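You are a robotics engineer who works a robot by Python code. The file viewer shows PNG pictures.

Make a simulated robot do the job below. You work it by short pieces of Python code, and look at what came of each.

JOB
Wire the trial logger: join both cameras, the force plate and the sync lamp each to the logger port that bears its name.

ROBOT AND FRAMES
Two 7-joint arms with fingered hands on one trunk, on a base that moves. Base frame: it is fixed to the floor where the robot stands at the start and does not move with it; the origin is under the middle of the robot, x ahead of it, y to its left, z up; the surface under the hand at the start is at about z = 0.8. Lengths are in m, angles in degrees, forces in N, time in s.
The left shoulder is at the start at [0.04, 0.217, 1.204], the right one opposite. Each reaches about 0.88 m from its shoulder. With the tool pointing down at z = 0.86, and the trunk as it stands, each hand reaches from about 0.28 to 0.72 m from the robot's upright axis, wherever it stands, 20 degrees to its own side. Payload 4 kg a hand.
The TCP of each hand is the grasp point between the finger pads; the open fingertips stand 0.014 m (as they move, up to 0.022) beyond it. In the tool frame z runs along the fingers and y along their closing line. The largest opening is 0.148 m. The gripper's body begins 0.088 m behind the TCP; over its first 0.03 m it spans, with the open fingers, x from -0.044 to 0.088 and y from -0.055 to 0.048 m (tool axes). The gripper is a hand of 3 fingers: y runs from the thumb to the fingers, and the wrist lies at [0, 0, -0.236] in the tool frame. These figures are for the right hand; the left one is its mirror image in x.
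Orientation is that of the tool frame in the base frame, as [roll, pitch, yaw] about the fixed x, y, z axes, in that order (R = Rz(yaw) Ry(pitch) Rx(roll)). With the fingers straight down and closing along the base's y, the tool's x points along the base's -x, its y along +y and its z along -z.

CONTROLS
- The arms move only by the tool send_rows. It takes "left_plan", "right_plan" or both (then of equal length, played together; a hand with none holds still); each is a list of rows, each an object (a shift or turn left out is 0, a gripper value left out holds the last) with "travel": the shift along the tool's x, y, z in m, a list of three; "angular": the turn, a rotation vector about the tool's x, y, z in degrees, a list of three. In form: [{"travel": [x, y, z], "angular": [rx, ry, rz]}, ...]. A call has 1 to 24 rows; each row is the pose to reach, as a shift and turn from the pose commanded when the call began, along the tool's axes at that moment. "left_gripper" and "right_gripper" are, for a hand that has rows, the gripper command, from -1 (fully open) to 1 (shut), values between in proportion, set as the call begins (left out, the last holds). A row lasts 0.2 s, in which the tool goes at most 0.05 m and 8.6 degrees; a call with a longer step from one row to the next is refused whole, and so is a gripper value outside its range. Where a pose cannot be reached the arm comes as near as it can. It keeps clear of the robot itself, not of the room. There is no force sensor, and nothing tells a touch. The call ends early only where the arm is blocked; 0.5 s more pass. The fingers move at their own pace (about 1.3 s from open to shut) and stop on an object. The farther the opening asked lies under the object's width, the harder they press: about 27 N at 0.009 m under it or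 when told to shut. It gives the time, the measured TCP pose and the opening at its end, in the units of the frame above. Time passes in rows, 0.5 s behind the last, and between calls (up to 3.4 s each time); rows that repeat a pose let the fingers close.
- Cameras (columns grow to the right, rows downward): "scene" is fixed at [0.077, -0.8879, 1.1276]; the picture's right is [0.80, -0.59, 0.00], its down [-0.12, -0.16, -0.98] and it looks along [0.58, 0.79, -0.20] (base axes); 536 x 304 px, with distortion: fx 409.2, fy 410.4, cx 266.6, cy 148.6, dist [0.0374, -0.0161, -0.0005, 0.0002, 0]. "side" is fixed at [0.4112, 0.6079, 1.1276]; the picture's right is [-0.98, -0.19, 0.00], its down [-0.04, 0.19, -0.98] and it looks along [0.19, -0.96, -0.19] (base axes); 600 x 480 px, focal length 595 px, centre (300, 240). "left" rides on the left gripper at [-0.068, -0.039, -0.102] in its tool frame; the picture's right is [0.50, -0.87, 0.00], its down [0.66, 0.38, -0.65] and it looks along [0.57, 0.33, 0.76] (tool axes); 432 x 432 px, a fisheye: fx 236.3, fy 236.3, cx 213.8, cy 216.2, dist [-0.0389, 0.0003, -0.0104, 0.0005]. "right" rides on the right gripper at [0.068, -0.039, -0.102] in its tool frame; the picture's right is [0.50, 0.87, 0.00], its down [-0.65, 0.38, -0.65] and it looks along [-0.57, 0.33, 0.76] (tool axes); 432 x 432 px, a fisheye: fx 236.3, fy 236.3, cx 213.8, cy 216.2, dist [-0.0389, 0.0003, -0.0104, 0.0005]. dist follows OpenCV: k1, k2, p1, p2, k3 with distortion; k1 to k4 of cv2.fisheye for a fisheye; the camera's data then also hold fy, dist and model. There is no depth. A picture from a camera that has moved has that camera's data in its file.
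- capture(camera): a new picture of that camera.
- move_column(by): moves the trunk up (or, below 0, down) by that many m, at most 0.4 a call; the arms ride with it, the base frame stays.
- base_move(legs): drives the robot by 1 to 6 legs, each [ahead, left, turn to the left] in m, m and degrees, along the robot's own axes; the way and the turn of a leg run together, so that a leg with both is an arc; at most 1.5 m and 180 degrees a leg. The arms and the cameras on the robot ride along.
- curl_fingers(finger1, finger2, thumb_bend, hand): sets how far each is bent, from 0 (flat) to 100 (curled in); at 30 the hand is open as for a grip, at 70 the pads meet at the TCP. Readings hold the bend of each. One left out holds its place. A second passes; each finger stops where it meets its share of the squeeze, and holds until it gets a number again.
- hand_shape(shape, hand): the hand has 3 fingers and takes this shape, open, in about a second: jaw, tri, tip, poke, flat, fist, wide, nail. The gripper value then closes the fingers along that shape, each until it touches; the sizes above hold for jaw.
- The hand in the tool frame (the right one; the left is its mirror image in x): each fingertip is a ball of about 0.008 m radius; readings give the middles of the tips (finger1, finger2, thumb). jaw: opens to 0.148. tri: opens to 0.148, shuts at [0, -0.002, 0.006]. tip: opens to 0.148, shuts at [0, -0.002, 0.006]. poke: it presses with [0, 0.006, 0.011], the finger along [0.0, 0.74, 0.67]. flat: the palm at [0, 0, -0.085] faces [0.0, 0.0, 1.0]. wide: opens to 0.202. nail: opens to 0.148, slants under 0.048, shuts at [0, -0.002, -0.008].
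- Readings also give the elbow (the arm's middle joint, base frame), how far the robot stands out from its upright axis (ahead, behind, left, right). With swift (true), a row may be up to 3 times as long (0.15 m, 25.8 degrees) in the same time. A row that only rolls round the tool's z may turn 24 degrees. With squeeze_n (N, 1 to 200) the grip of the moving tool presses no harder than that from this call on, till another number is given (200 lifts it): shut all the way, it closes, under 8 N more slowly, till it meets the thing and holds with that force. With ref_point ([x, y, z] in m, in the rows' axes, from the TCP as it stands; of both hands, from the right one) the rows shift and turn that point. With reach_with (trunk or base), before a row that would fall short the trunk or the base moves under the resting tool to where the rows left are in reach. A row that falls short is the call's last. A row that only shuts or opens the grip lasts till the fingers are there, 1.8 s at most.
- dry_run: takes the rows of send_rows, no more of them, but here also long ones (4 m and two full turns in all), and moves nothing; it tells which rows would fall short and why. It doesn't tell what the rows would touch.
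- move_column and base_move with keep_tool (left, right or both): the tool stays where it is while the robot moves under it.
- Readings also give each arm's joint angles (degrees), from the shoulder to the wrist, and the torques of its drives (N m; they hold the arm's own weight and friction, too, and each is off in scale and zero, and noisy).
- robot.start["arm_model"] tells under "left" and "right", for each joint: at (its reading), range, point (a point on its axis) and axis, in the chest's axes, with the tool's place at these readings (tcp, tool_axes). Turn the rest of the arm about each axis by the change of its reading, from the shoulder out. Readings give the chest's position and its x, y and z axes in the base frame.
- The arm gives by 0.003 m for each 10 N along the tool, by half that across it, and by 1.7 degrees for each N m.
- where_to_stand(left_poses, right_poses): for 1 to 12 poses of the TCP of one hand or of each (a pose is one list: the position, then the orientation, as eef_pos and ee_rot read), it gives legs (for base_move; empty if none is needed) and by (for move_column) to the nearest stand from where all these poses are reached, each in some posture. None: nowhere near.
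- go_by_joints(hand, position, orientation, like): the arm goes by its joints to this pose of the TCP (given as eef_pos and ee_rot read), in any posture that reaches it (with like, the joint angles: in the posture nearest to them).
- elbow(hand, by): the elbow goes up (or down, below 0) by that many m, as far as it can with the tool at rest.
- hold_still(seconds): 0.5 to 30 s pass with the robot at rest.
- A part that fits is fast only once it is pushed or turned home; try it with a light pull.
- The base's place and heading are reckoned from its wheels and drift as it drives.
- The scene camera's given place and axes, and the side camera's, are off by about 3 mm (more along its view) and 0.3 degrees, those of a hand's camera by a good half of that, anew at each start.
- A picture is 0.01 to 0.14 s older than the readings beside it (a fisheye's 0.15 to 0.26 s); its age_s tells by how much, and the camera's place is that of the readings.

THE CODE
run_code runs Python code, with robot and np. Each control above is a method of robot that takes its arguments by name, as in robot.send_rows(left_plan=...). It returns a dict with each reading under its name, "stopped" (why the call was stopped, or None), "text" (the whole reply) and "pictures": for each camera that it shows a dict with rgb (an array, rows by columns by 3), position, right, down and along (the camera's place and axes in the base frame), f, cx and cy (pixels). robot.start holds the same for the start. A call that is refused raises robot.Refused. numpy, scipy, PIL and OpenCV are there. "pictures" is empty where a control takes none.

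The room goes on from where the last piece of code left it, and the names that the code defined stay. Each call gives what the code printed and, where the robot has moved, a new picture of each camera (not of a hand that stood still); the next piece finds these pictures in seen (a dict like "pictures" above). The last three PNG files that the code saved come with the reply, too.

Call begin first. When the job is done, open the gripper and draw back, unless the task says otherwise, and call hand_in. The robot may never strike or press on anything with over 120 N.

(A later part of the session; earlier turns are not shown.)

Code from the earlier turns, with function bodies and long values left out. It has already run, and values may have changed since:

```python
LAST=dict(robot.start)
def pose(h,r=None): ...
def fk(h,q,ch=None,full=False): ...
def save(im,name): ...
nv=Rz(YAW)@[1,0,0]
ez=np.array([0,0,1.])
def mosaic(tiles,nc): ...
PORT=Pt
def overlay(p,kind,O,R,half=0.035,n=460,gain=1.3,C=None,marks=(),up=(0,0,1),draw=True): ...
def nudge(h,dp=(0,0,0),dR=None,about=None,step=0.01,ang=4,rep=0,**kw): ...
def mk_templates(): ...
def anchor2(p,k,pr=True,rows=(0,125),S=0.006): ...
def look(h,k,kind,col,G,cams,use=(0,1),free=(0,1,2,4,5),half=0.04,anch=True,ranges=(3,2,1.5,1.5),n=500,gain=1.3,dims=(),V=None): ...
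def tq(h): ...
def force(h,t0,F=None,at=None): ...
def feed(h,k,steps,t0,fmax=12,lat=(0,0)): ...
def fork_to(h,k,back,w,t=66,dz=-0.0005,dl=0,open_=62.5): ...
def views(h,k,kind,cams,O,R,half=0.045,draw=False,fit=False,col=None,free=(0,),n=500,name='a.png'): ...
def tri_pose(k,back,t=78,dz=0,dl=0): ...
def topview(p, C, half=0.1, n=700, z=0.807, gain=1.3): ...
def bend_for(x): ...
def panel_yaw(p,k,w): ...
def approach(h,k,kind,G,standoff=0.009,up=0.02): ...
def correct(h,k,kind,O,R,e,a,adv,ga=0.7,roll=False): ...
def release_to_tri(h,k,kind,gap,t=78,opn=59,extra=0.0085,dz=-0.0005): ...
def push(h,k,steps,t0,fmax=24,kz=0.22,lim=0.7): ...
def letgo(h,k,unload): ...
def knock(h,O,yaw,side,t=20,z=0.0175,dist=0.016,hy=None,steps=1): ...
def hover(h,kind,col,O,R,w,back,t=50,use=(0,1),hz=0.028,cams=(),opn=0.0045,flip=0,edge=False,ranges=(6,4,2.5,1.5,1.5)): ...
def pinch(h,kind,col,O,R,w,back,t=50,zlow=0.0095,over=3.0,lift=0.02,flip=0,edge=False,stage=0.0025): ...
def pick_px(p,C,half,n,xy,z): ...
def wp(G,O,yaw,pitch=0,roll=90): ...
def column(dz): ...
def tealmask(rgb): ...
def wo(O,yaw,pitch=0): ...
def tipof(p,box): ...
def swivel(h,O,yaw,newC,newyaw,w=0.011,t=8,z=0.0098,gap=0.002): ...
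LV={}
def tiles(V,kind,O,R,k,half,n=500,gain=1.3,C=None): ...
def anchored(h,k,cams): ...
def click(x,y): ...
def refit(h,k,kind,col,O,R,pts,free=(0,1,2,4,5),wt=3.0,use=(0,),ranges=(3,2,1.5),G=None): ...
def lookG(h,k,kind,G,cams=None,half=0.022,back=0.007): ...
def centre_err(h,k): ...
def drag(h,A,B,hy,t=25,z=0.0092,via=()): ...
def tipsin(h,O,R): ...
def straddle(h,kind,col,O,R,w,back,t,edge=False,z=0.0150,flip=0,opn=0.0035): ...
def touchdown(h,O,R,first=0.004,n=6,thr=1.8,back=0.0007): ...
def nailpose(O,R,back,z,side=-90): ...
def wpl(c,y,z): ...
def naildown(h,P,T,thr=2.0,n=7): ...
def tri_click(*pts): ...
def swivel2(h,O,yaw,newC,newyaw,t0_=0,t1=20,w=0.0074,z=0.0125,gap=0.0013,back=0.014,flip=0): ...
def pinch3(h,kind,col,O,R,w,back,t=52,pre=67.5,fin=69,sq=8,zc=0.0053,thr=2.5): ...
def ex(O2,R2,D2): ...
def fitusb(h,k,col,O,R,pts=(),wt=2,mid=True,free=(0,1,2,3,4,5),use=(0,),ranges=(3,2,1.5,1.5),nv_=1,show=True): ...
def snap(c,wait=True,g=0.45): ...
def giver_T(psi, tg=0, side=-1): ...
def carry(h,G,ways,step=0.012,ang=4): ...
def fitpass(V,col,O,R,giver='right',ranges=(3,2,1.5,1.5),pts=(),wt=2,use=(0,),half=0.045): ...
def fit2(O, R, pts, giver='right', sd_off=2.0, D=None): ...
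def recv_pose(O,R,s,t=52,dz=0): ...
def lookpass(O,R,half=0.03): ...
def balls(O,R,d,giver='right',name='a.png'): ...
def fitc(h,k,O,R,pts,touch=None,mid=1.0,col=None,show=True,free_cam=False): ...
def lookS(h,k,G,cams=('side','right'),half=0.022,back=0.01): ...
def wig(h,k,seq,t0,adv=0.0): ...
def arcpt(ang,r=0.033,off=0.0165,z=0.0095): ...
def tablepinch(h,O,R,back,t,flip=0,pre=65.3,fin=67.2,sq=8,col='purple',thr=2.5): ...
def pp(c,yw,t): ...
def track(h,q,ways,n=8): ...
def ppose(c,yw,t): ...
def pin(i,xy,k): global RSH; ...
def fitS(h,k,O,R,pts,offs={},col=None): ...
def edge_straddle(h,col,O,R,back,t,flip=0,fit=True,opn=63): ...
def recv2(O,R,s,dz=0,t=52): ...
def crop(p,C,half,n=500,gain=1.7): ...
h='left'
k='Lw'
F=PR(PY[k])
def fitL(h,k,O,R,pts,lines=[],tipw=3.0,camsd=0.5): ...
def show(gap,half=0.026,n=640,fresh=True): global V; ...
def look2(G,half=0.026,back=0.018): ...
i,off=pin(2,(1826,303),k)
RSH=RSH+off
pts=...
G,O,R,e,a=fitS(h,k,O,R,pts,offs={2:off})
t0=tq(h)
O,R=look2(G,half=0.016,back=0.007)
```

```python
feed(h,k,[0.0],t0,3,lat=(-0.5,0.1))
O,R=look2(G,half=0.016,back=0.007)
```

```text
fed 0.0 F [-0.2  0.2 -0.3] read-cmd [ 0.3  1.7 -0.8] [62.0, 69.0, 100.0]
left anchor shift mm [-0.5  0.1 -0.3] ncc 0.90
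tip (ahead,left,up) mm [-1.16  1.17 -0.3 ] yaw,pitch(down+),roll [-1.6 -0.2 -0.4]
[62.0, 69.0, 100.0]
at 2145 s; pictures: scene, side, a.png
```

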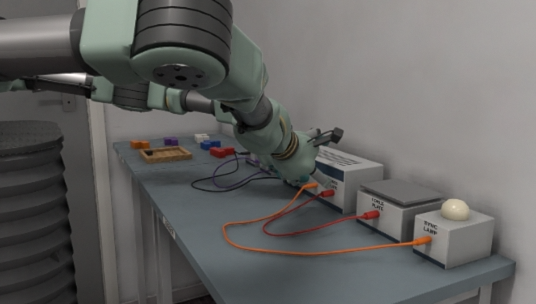

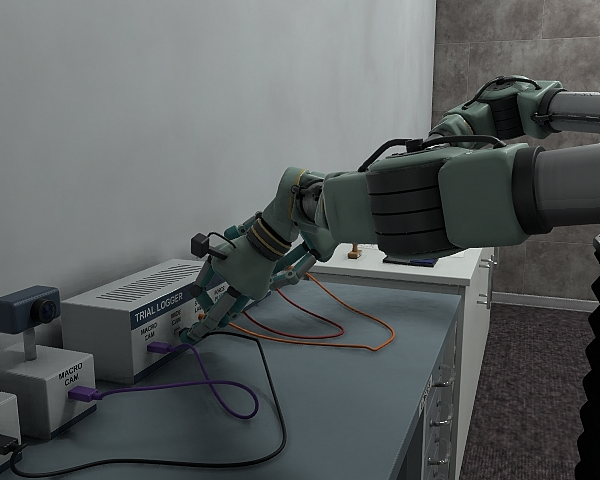

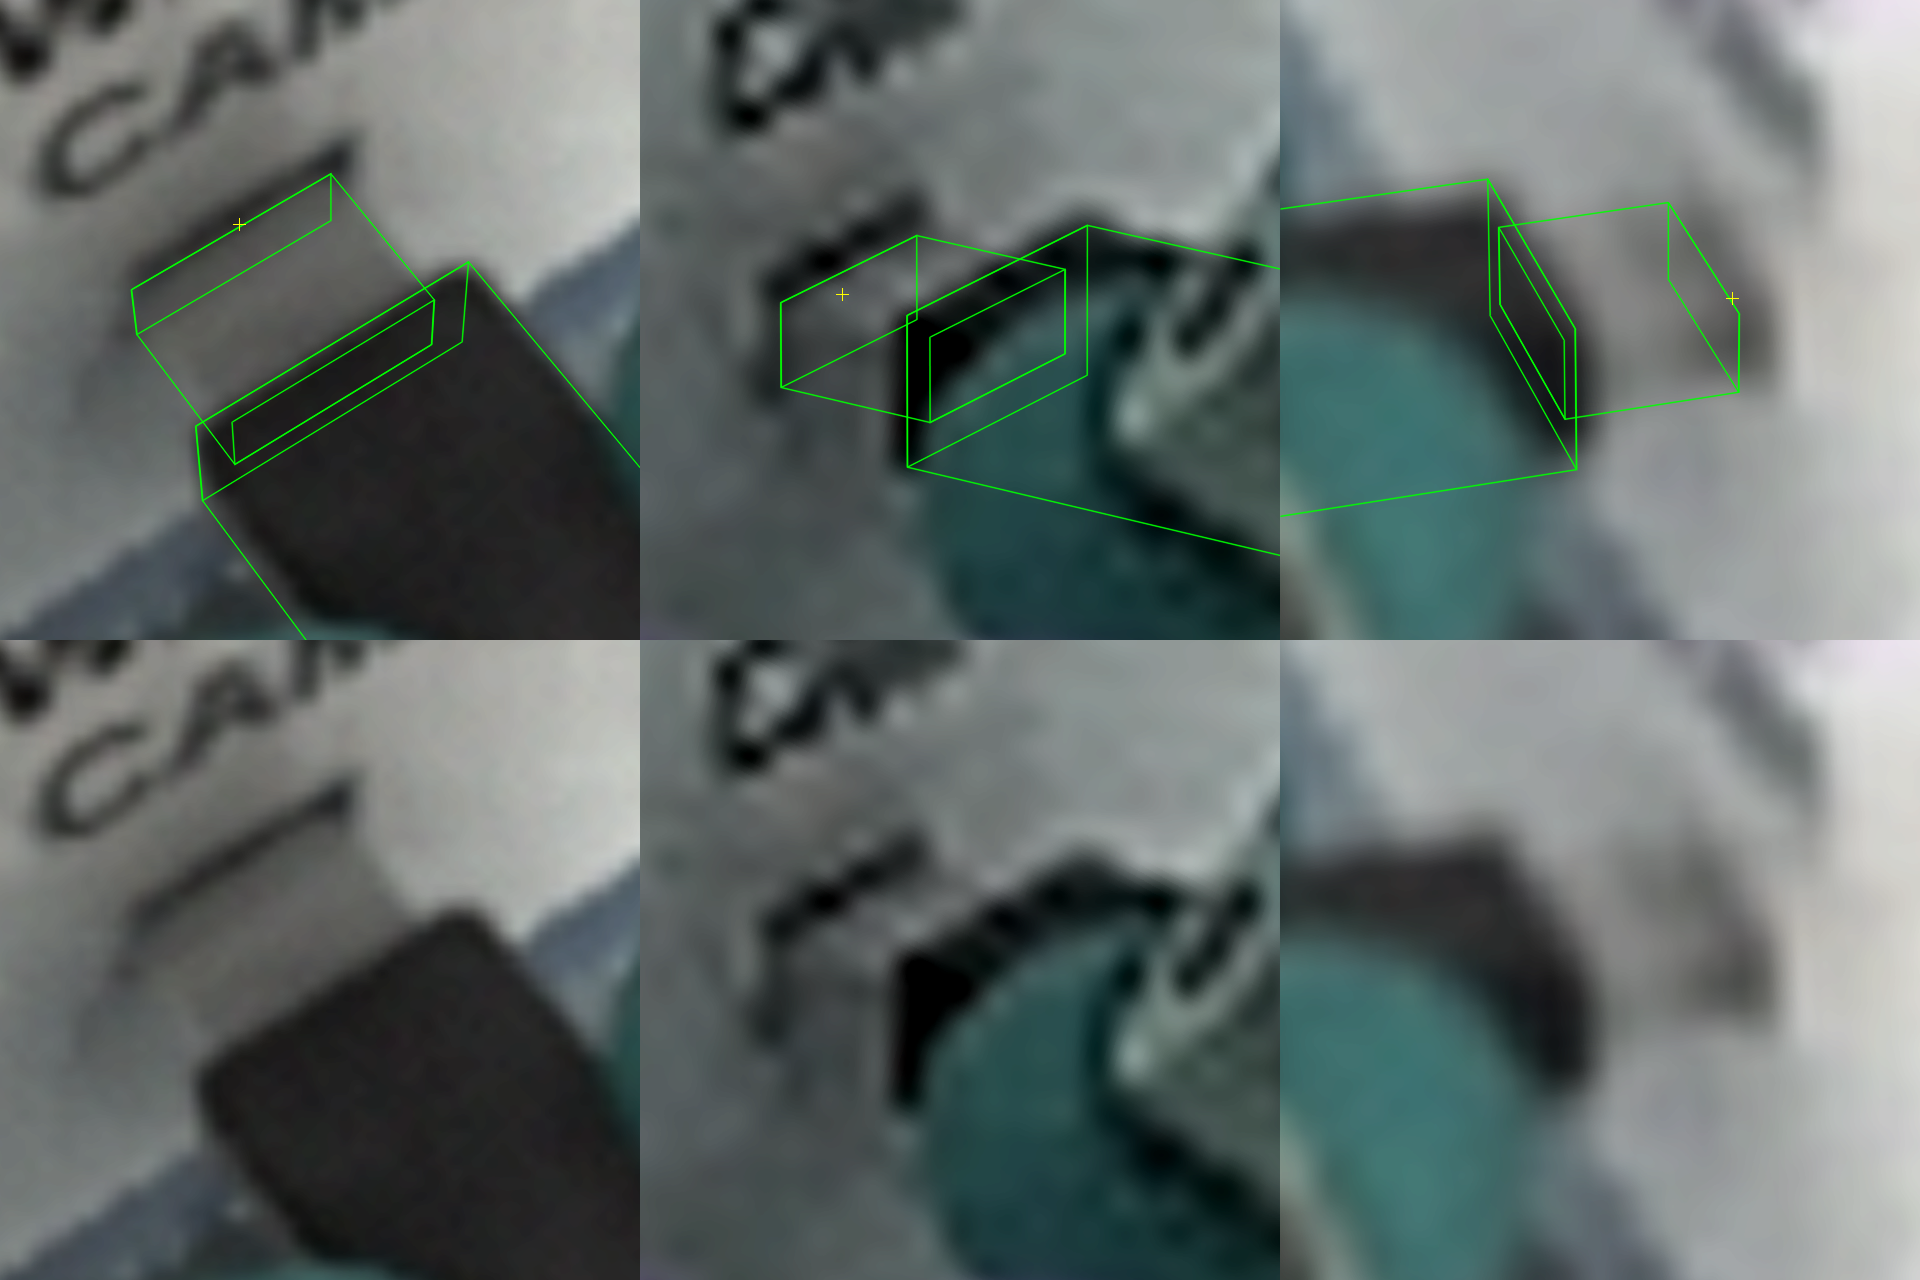

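```python
feed(h,k,[0.0],t0,3,lat=(-0.7,0.1))
O,R=look2(G,half=0.016,back=0.007)
```

```text
fed 0.0 F [ 0.5 -0.3 -0.1] read-cmd [-0.1 -0.3 -0.1] [62.0, 69.0, 100.0]
left anchor shift mm [-0.9 -0.1 -0.5] ncc 0.90
tip (ahead,left,up) mm [-1.78 -0.31 -0.18] yaw,pitch(down+),roll [-1.6 -0.2 -0.4]
[62.0, 69.0, 100.0]
at 2146 s; pictures: scene, side, a.png
```

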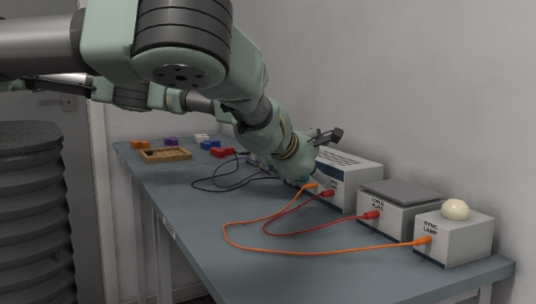

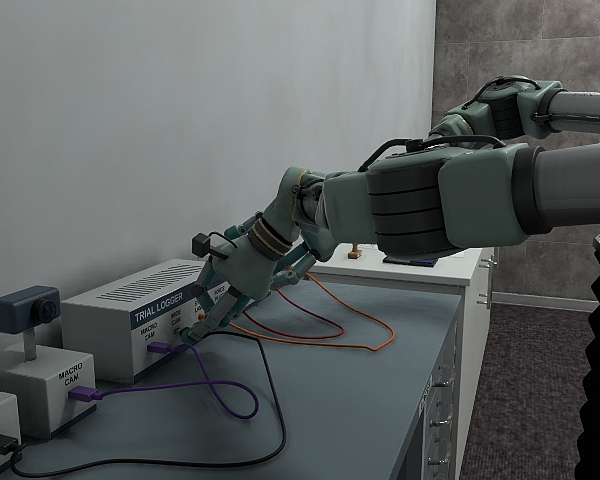

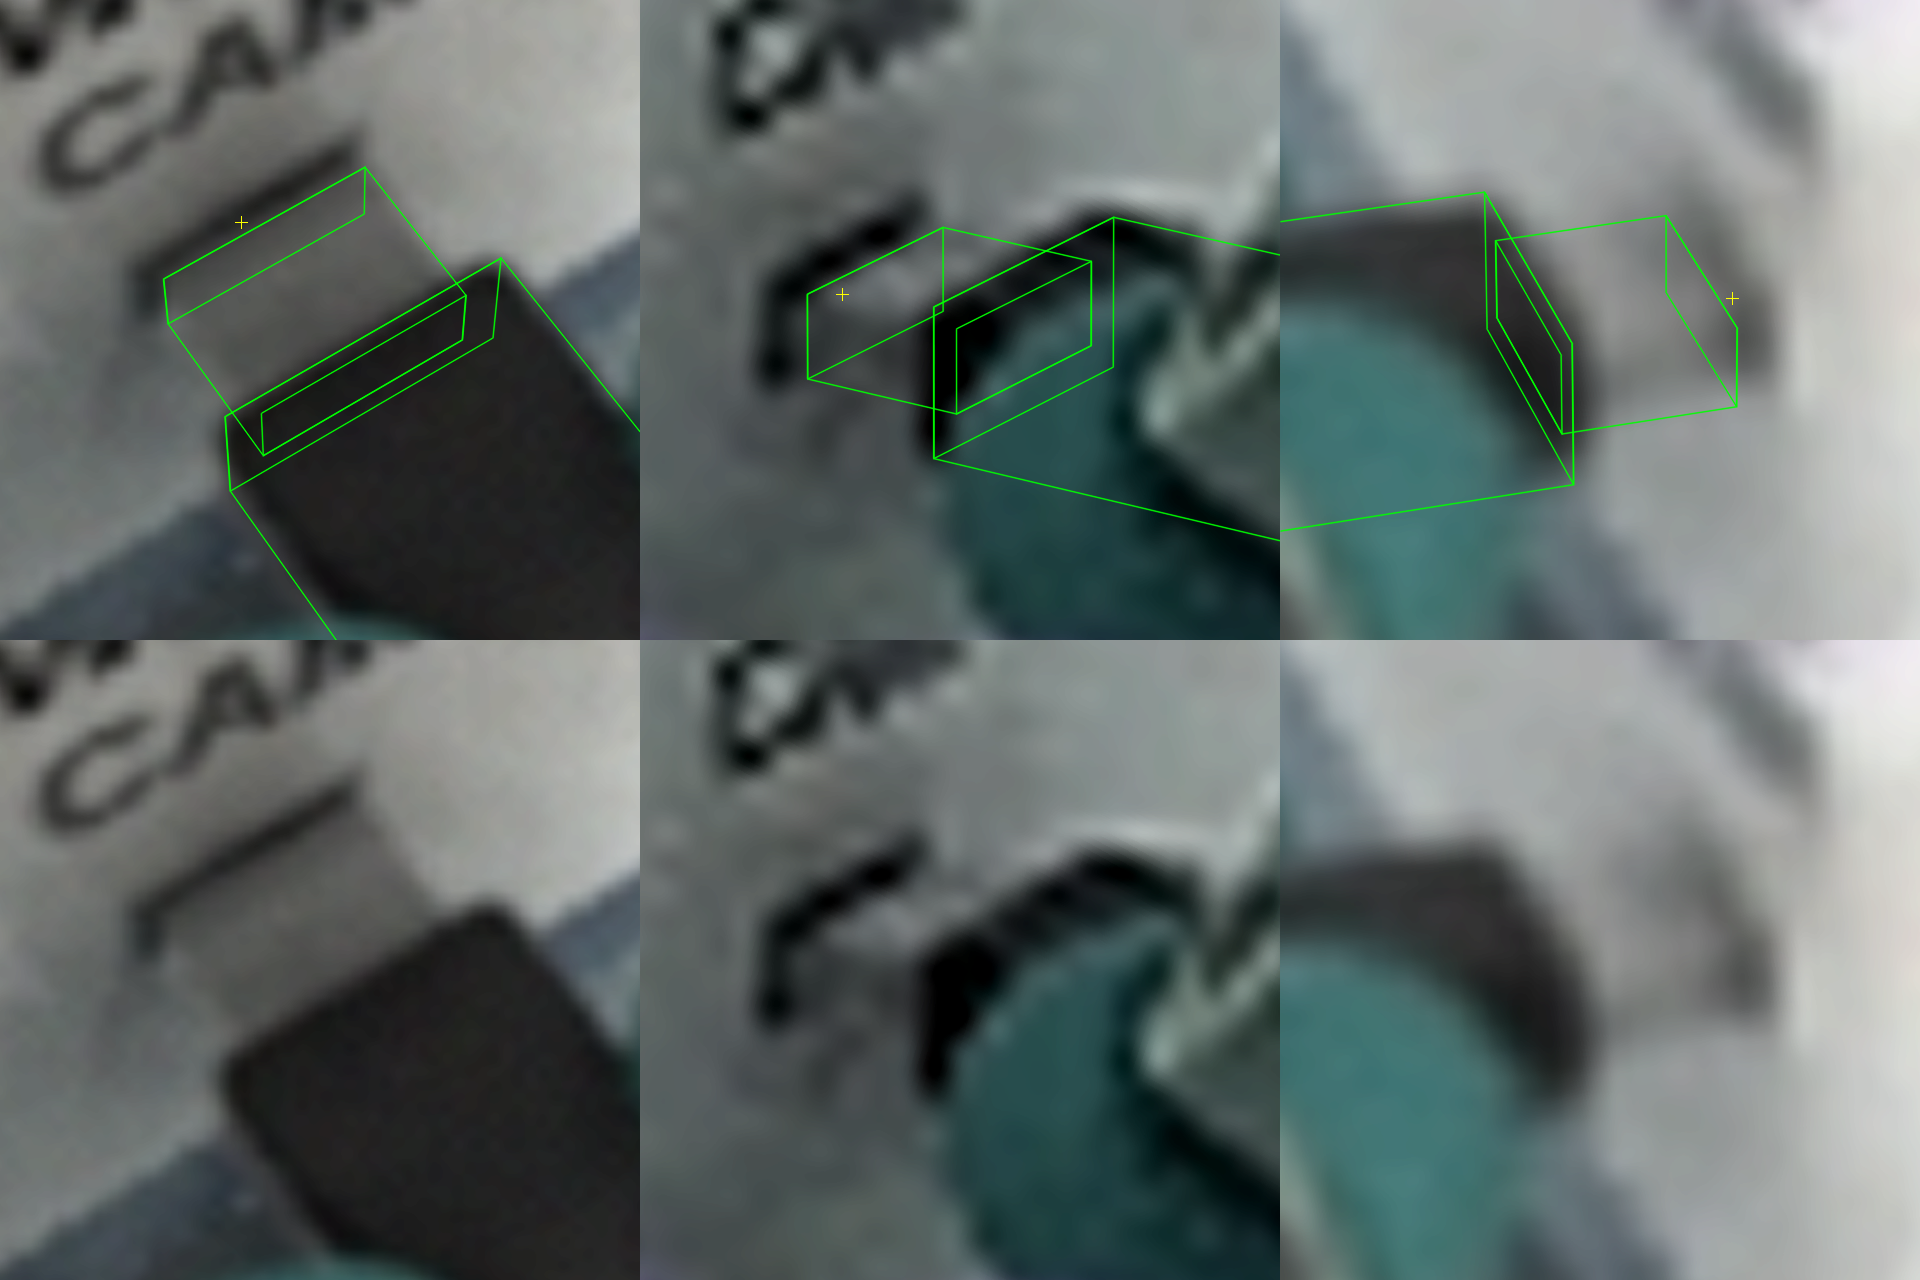

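```python
feed(h,k,[1.0,1.0,1.0,1.0],t0,3.5)
O,R=look2(G,half=0.024,back=0.014)
```

```text
fed 1.0 F [-0.6  0.4 -0.7] read-cmd [ 0.9 -0.1 -0.8] [62.0, 69.0, 100.0]
fed 2.0 F [-1.9  0.8 -0.9] read-cmd [-0.6 -0.5 -0.4] [62.0, 69.0, 100.0]
fed 3.0 F [-2.   0.6 -0.7] read-cmd [-1.3 -0.4 -0.2] [62.0, 69.0, 100.0]
fed 4.0 F [-3.5 -0.1 -0.1] read-cmd [-0.9 -0.9 -0.5] [62.0, 69.0, 100.0]
left anchor shift mm [-1.5 -0.5 -0.6] ncc 0.90
tip (ahead,left,up) mm [ 1.57 -1.04 -0.28] yaw,pitch(down+),roll [-1.6 -0.2 -0.5]
[62.0, 69.0, 100.0]
at 2148 s; pictures: scene, side, a.png
```

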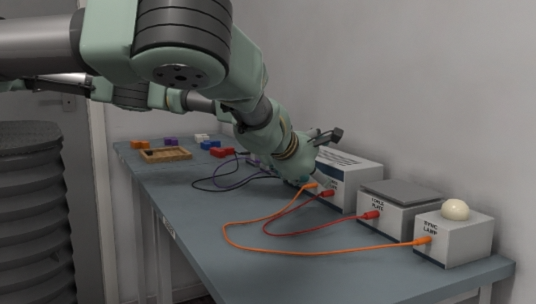

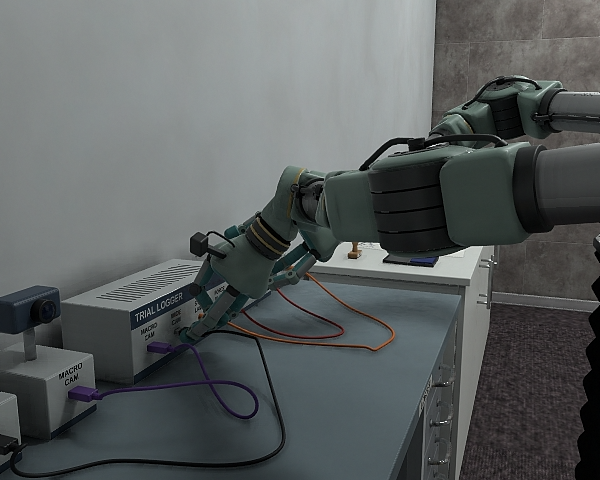

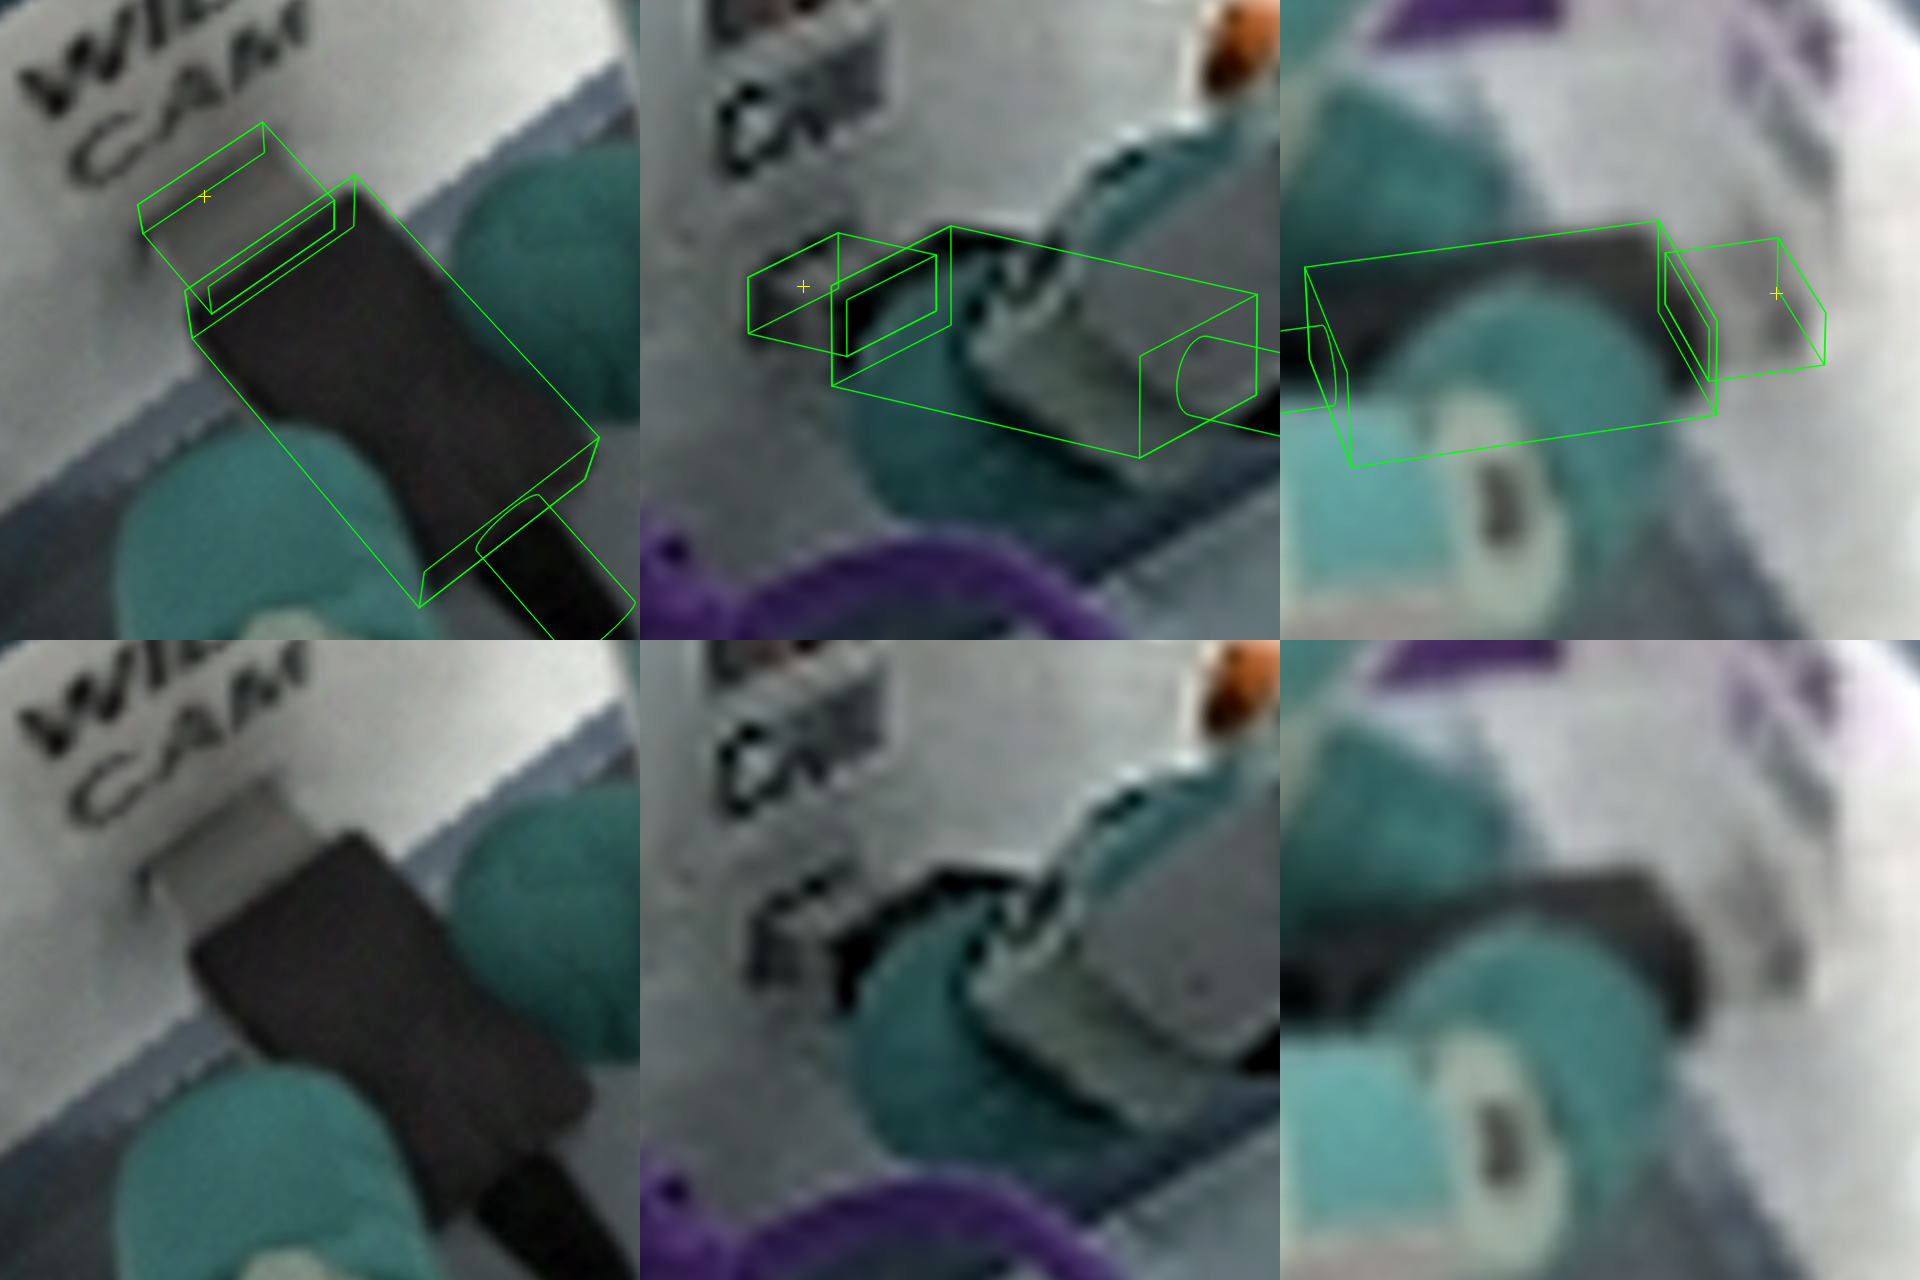

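```python
def feed2(steps,fmax,lat=(0,0)):
    b0=list(LAST[h+'_bend'])
    for s in steps:
        feed(h,k,[s],t0,99,lat=lat); f=force(h,t0,F)
        if np.linalg.norm(f)>fmax or np.abs(np.array(LAST[h+'_bend'])-b0).max()>0.5: break
feed2([1.0,1.0,1.0],6.5,lat=(0.15,0))
O,R=look2(G,half=0.024,back=0.014)
```

```text
fed 1.0 F [-4.5 -0.3 -0.6] read-cmd [1.5 0.2 0.3] [61.0, 69.0, 100.0]
left anchor shift mm [-1.1 -0.3 -0.4] ncc 0.89
tip (ahead,left,up) mm [ 3.68 -0.3   0.1 ] yaw,pitch(down+),roll [-1.6 -0.1 -0.4]
[61.0, 69.0, 100.0]
at 2149 s; pictures: scene, side, a.png
```

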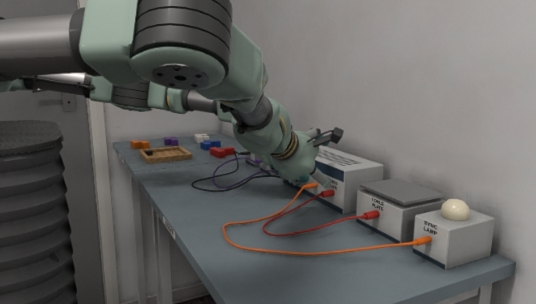

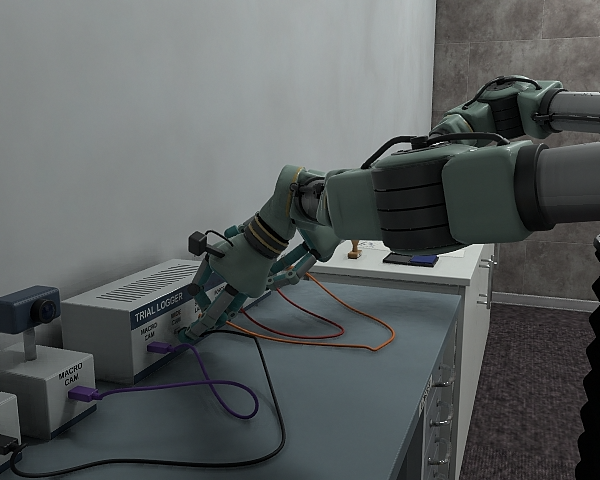

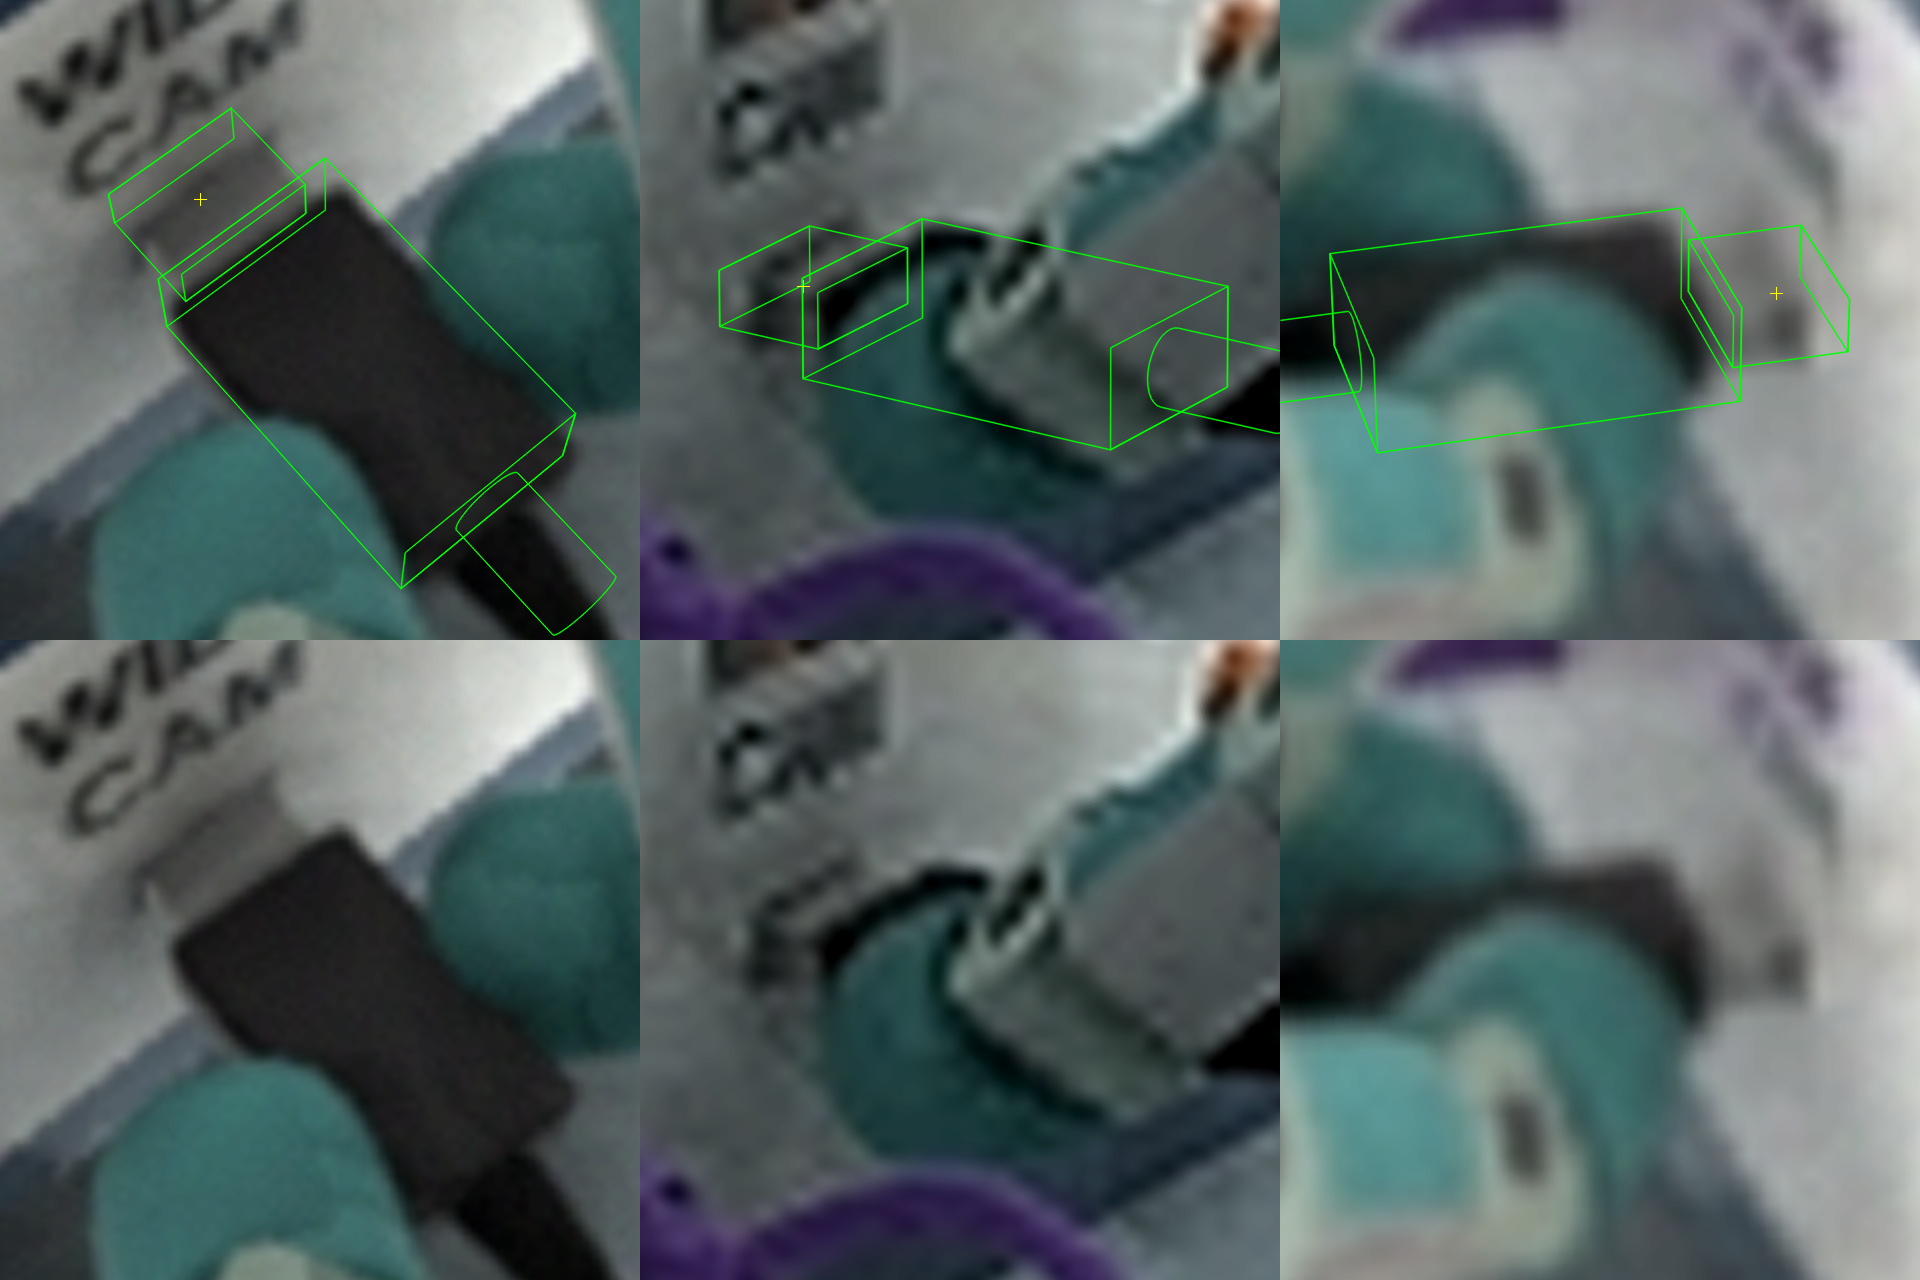

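```python
feed2([1.0,1.0],7,lat=(-0.2,-0.1))
show(7,half=0.024)
```

```text
fed 1.0 F [-2.7  0.1 -0.3] read-cmd [0.5 0.1 0.2] [61.0, 69.0, 100.0]
fed 1.0 F [-6.   0.6  0.5] read-cmd [-2.3 -0.3  1.1] [61.0, 69.0, 100.0]
left anchor shift mm [-1.7 -0.3 -0.7] ncc 0.88
[61.0, 69.0, 100.0] [-5.4  0.2  0.3]
at 2151 s; pictures: scene, side, a.png
```

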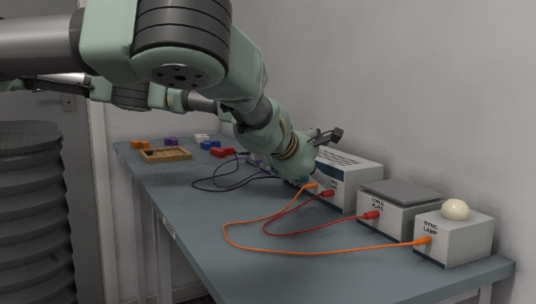

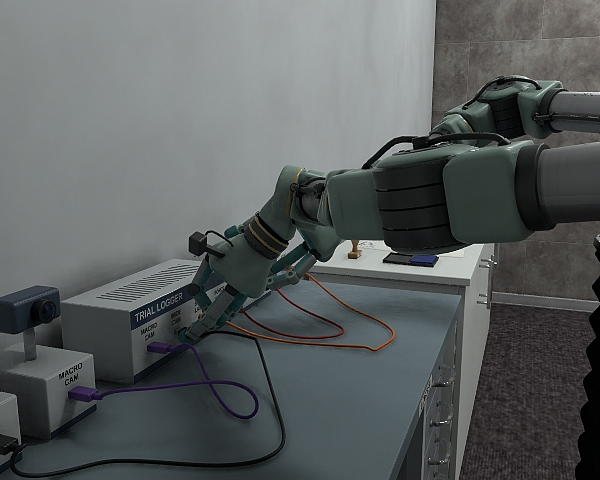

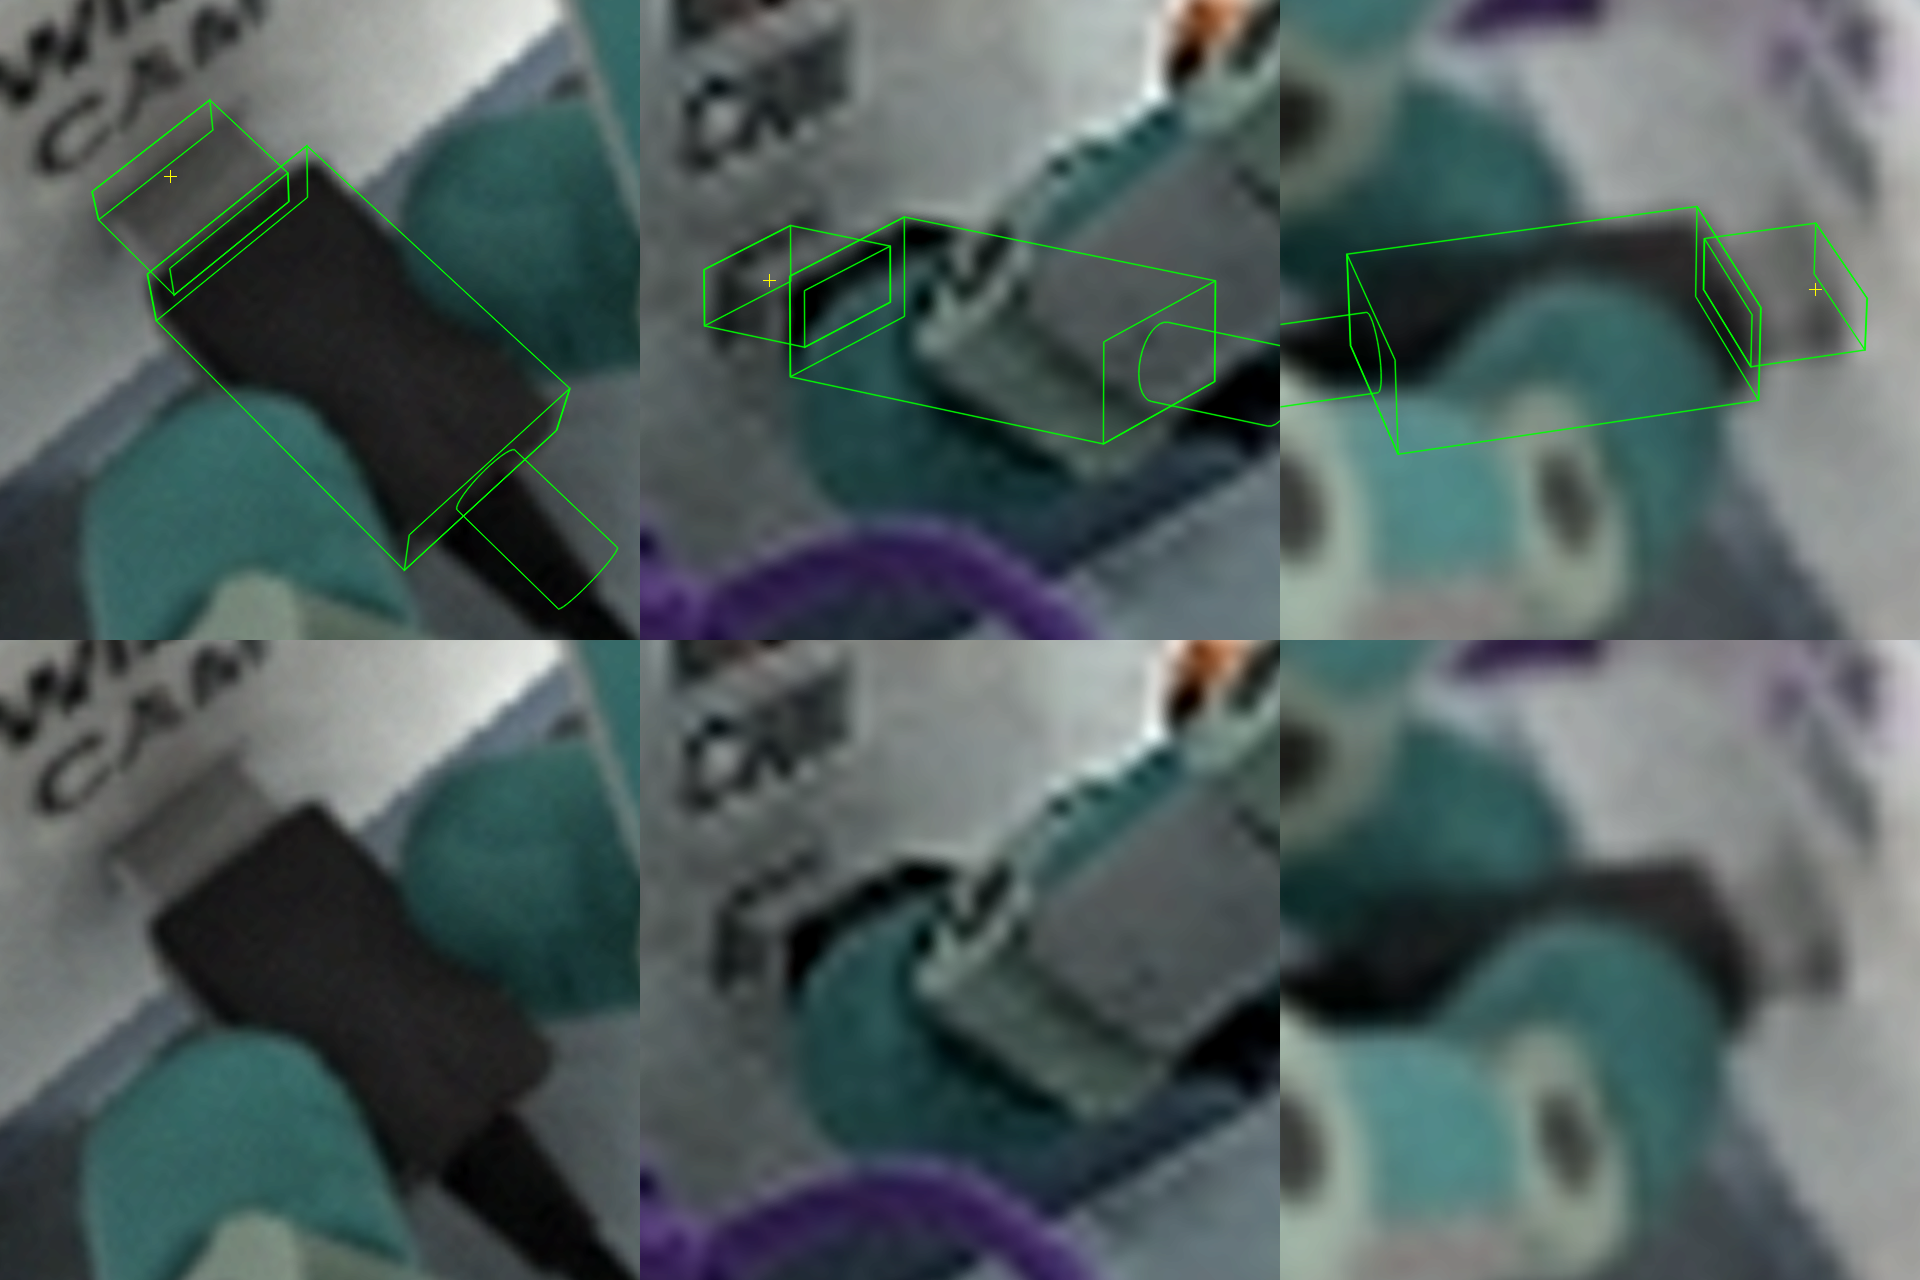

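```python
feed2([0.8,0.8,0.8],8.5,lat=(-0.35,0.0))
show(6.5,half=0.024)
```

```text
fed 0.8 F [-6.1  1.7 -0.4] read-cmd [-1.8 -0.6  2.1] [61.0, 69.0, 100.0]
fed 0.8 F [-7.8  0.9  0.8] read-cmd [-1.3 -0.7 -0.3] [61.0, 69.0, 100.0]
fed 0.8 F [-8.3  1.4  1. ] read-cmd [-2.5 -0.6 -0.1] [61.0, 69.0, 100.0]
left anchor shift mm [-1.6 -1.1 -0.3] ncc 0.88
[61.0, 69.0, 100.0] [-7.8  1.1  0.6]
at 2153 s; pictures: scene, side, a.png
```

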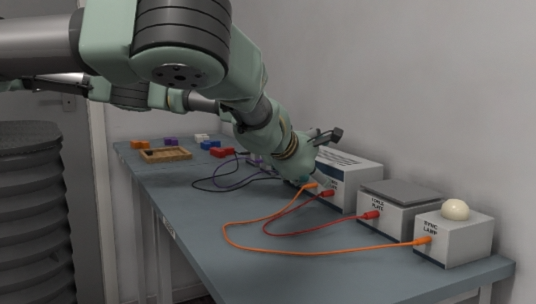

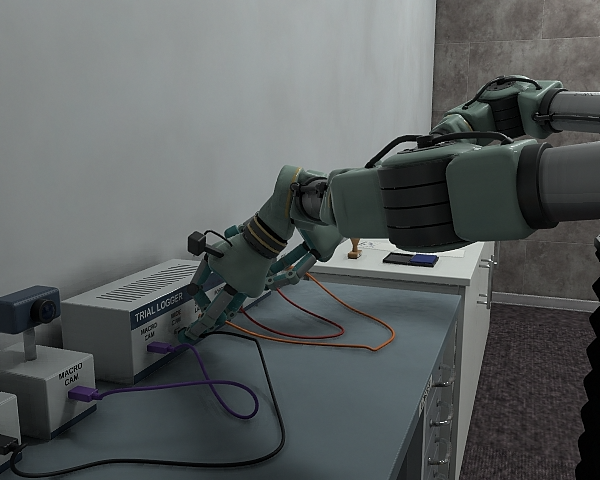

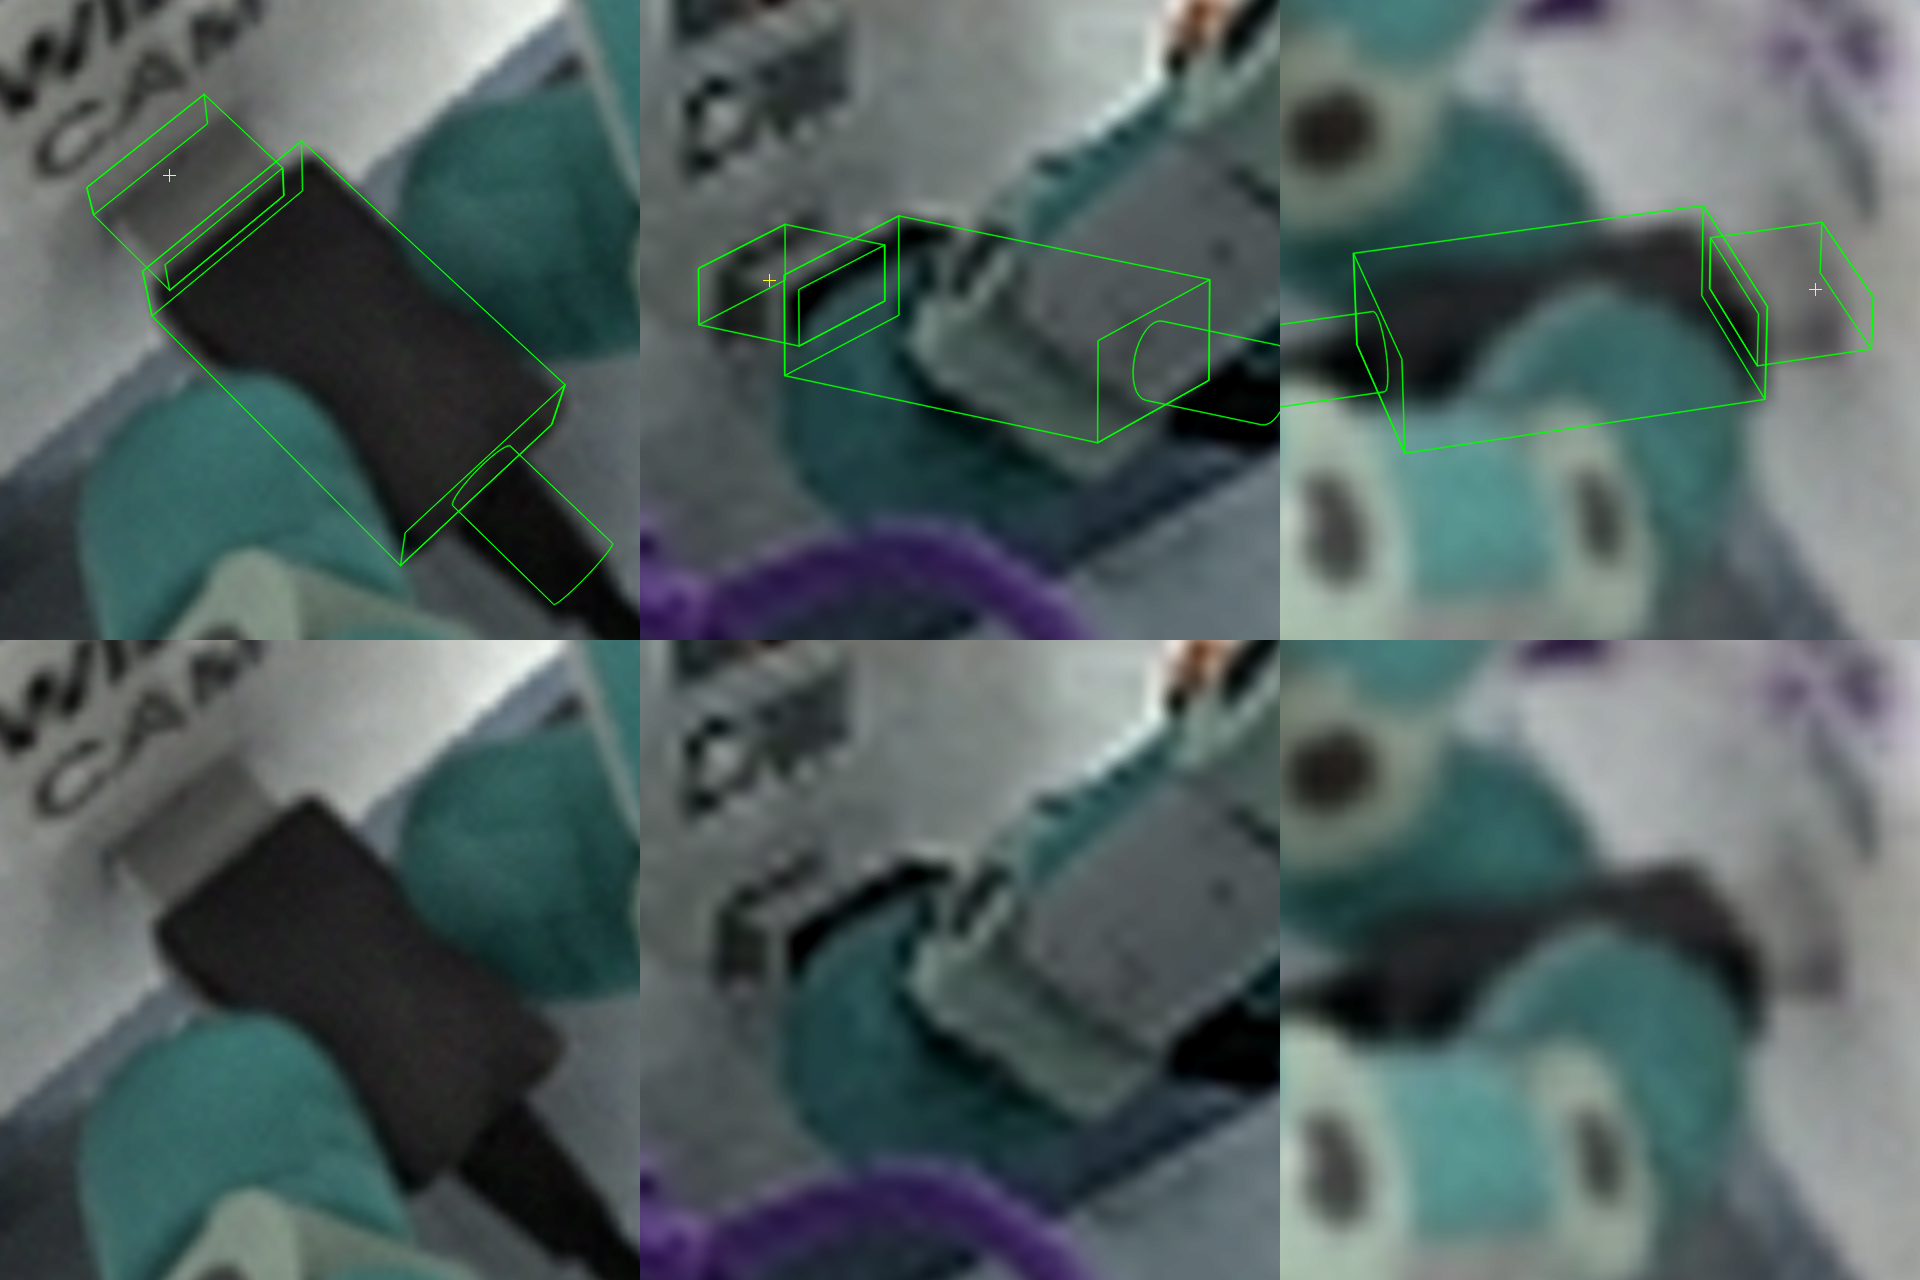

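```python
V=LV['V']; LV0=dict(LV)
pts=[((152,285),(0,8,4)),((310,150),(0,-8,4)),((568,400),(-27.5,-8,4)),((405,545),(-27.5,8,4)),
((788,290),(0,8,4)),((905,217),(0,-8,4)),
((1690,220),(0,8,4)),((1765,325),(0,-8,4)),((1762,402),(0,-8,-4))]
lines=[((1600,238),(0,8,4),(-27.5,8,4)),((1400,275),(0,8,4),(-27.5,8,4))]
O3,R3,e,a=fitL(h,k,PORT[k]-nv*0.007,F,pts,lines,tipw=2,camsd=0.5)
C=PORT[k]-nv*0.02+ez*0.03
save(mosaic([overlay(q,'usb',O3,R3,0.06,640,C=C,draw=True,gain=1.7) for q in V],3),'a.png'); LV.update(C=C,half=0.06,n=640)
```

```text
res px [ 0.4 -0.2  0.2 -0.2 -0.  -0.  -0.5  0.5  0.1 -0.1 -0.   0.2  0.  -0.4 -0.7  0.4  0.4 -0.   0.   0.1] cost 3.3 cam [-0.1 -0.1 -0.2  0.1 -0.   0.1 -0.  -0.1 -0.1]
tip (ahead,left,up) mm [ 2.09 -0.19 -0.27] yaw,pitch(down+),roll [-0.2 -2.9 -2.3]
[array([-12.7,  12.4,  -0.1]), array([-10.8, -12.8,   1.3])]
at 2153 s; pictures: a.png
```

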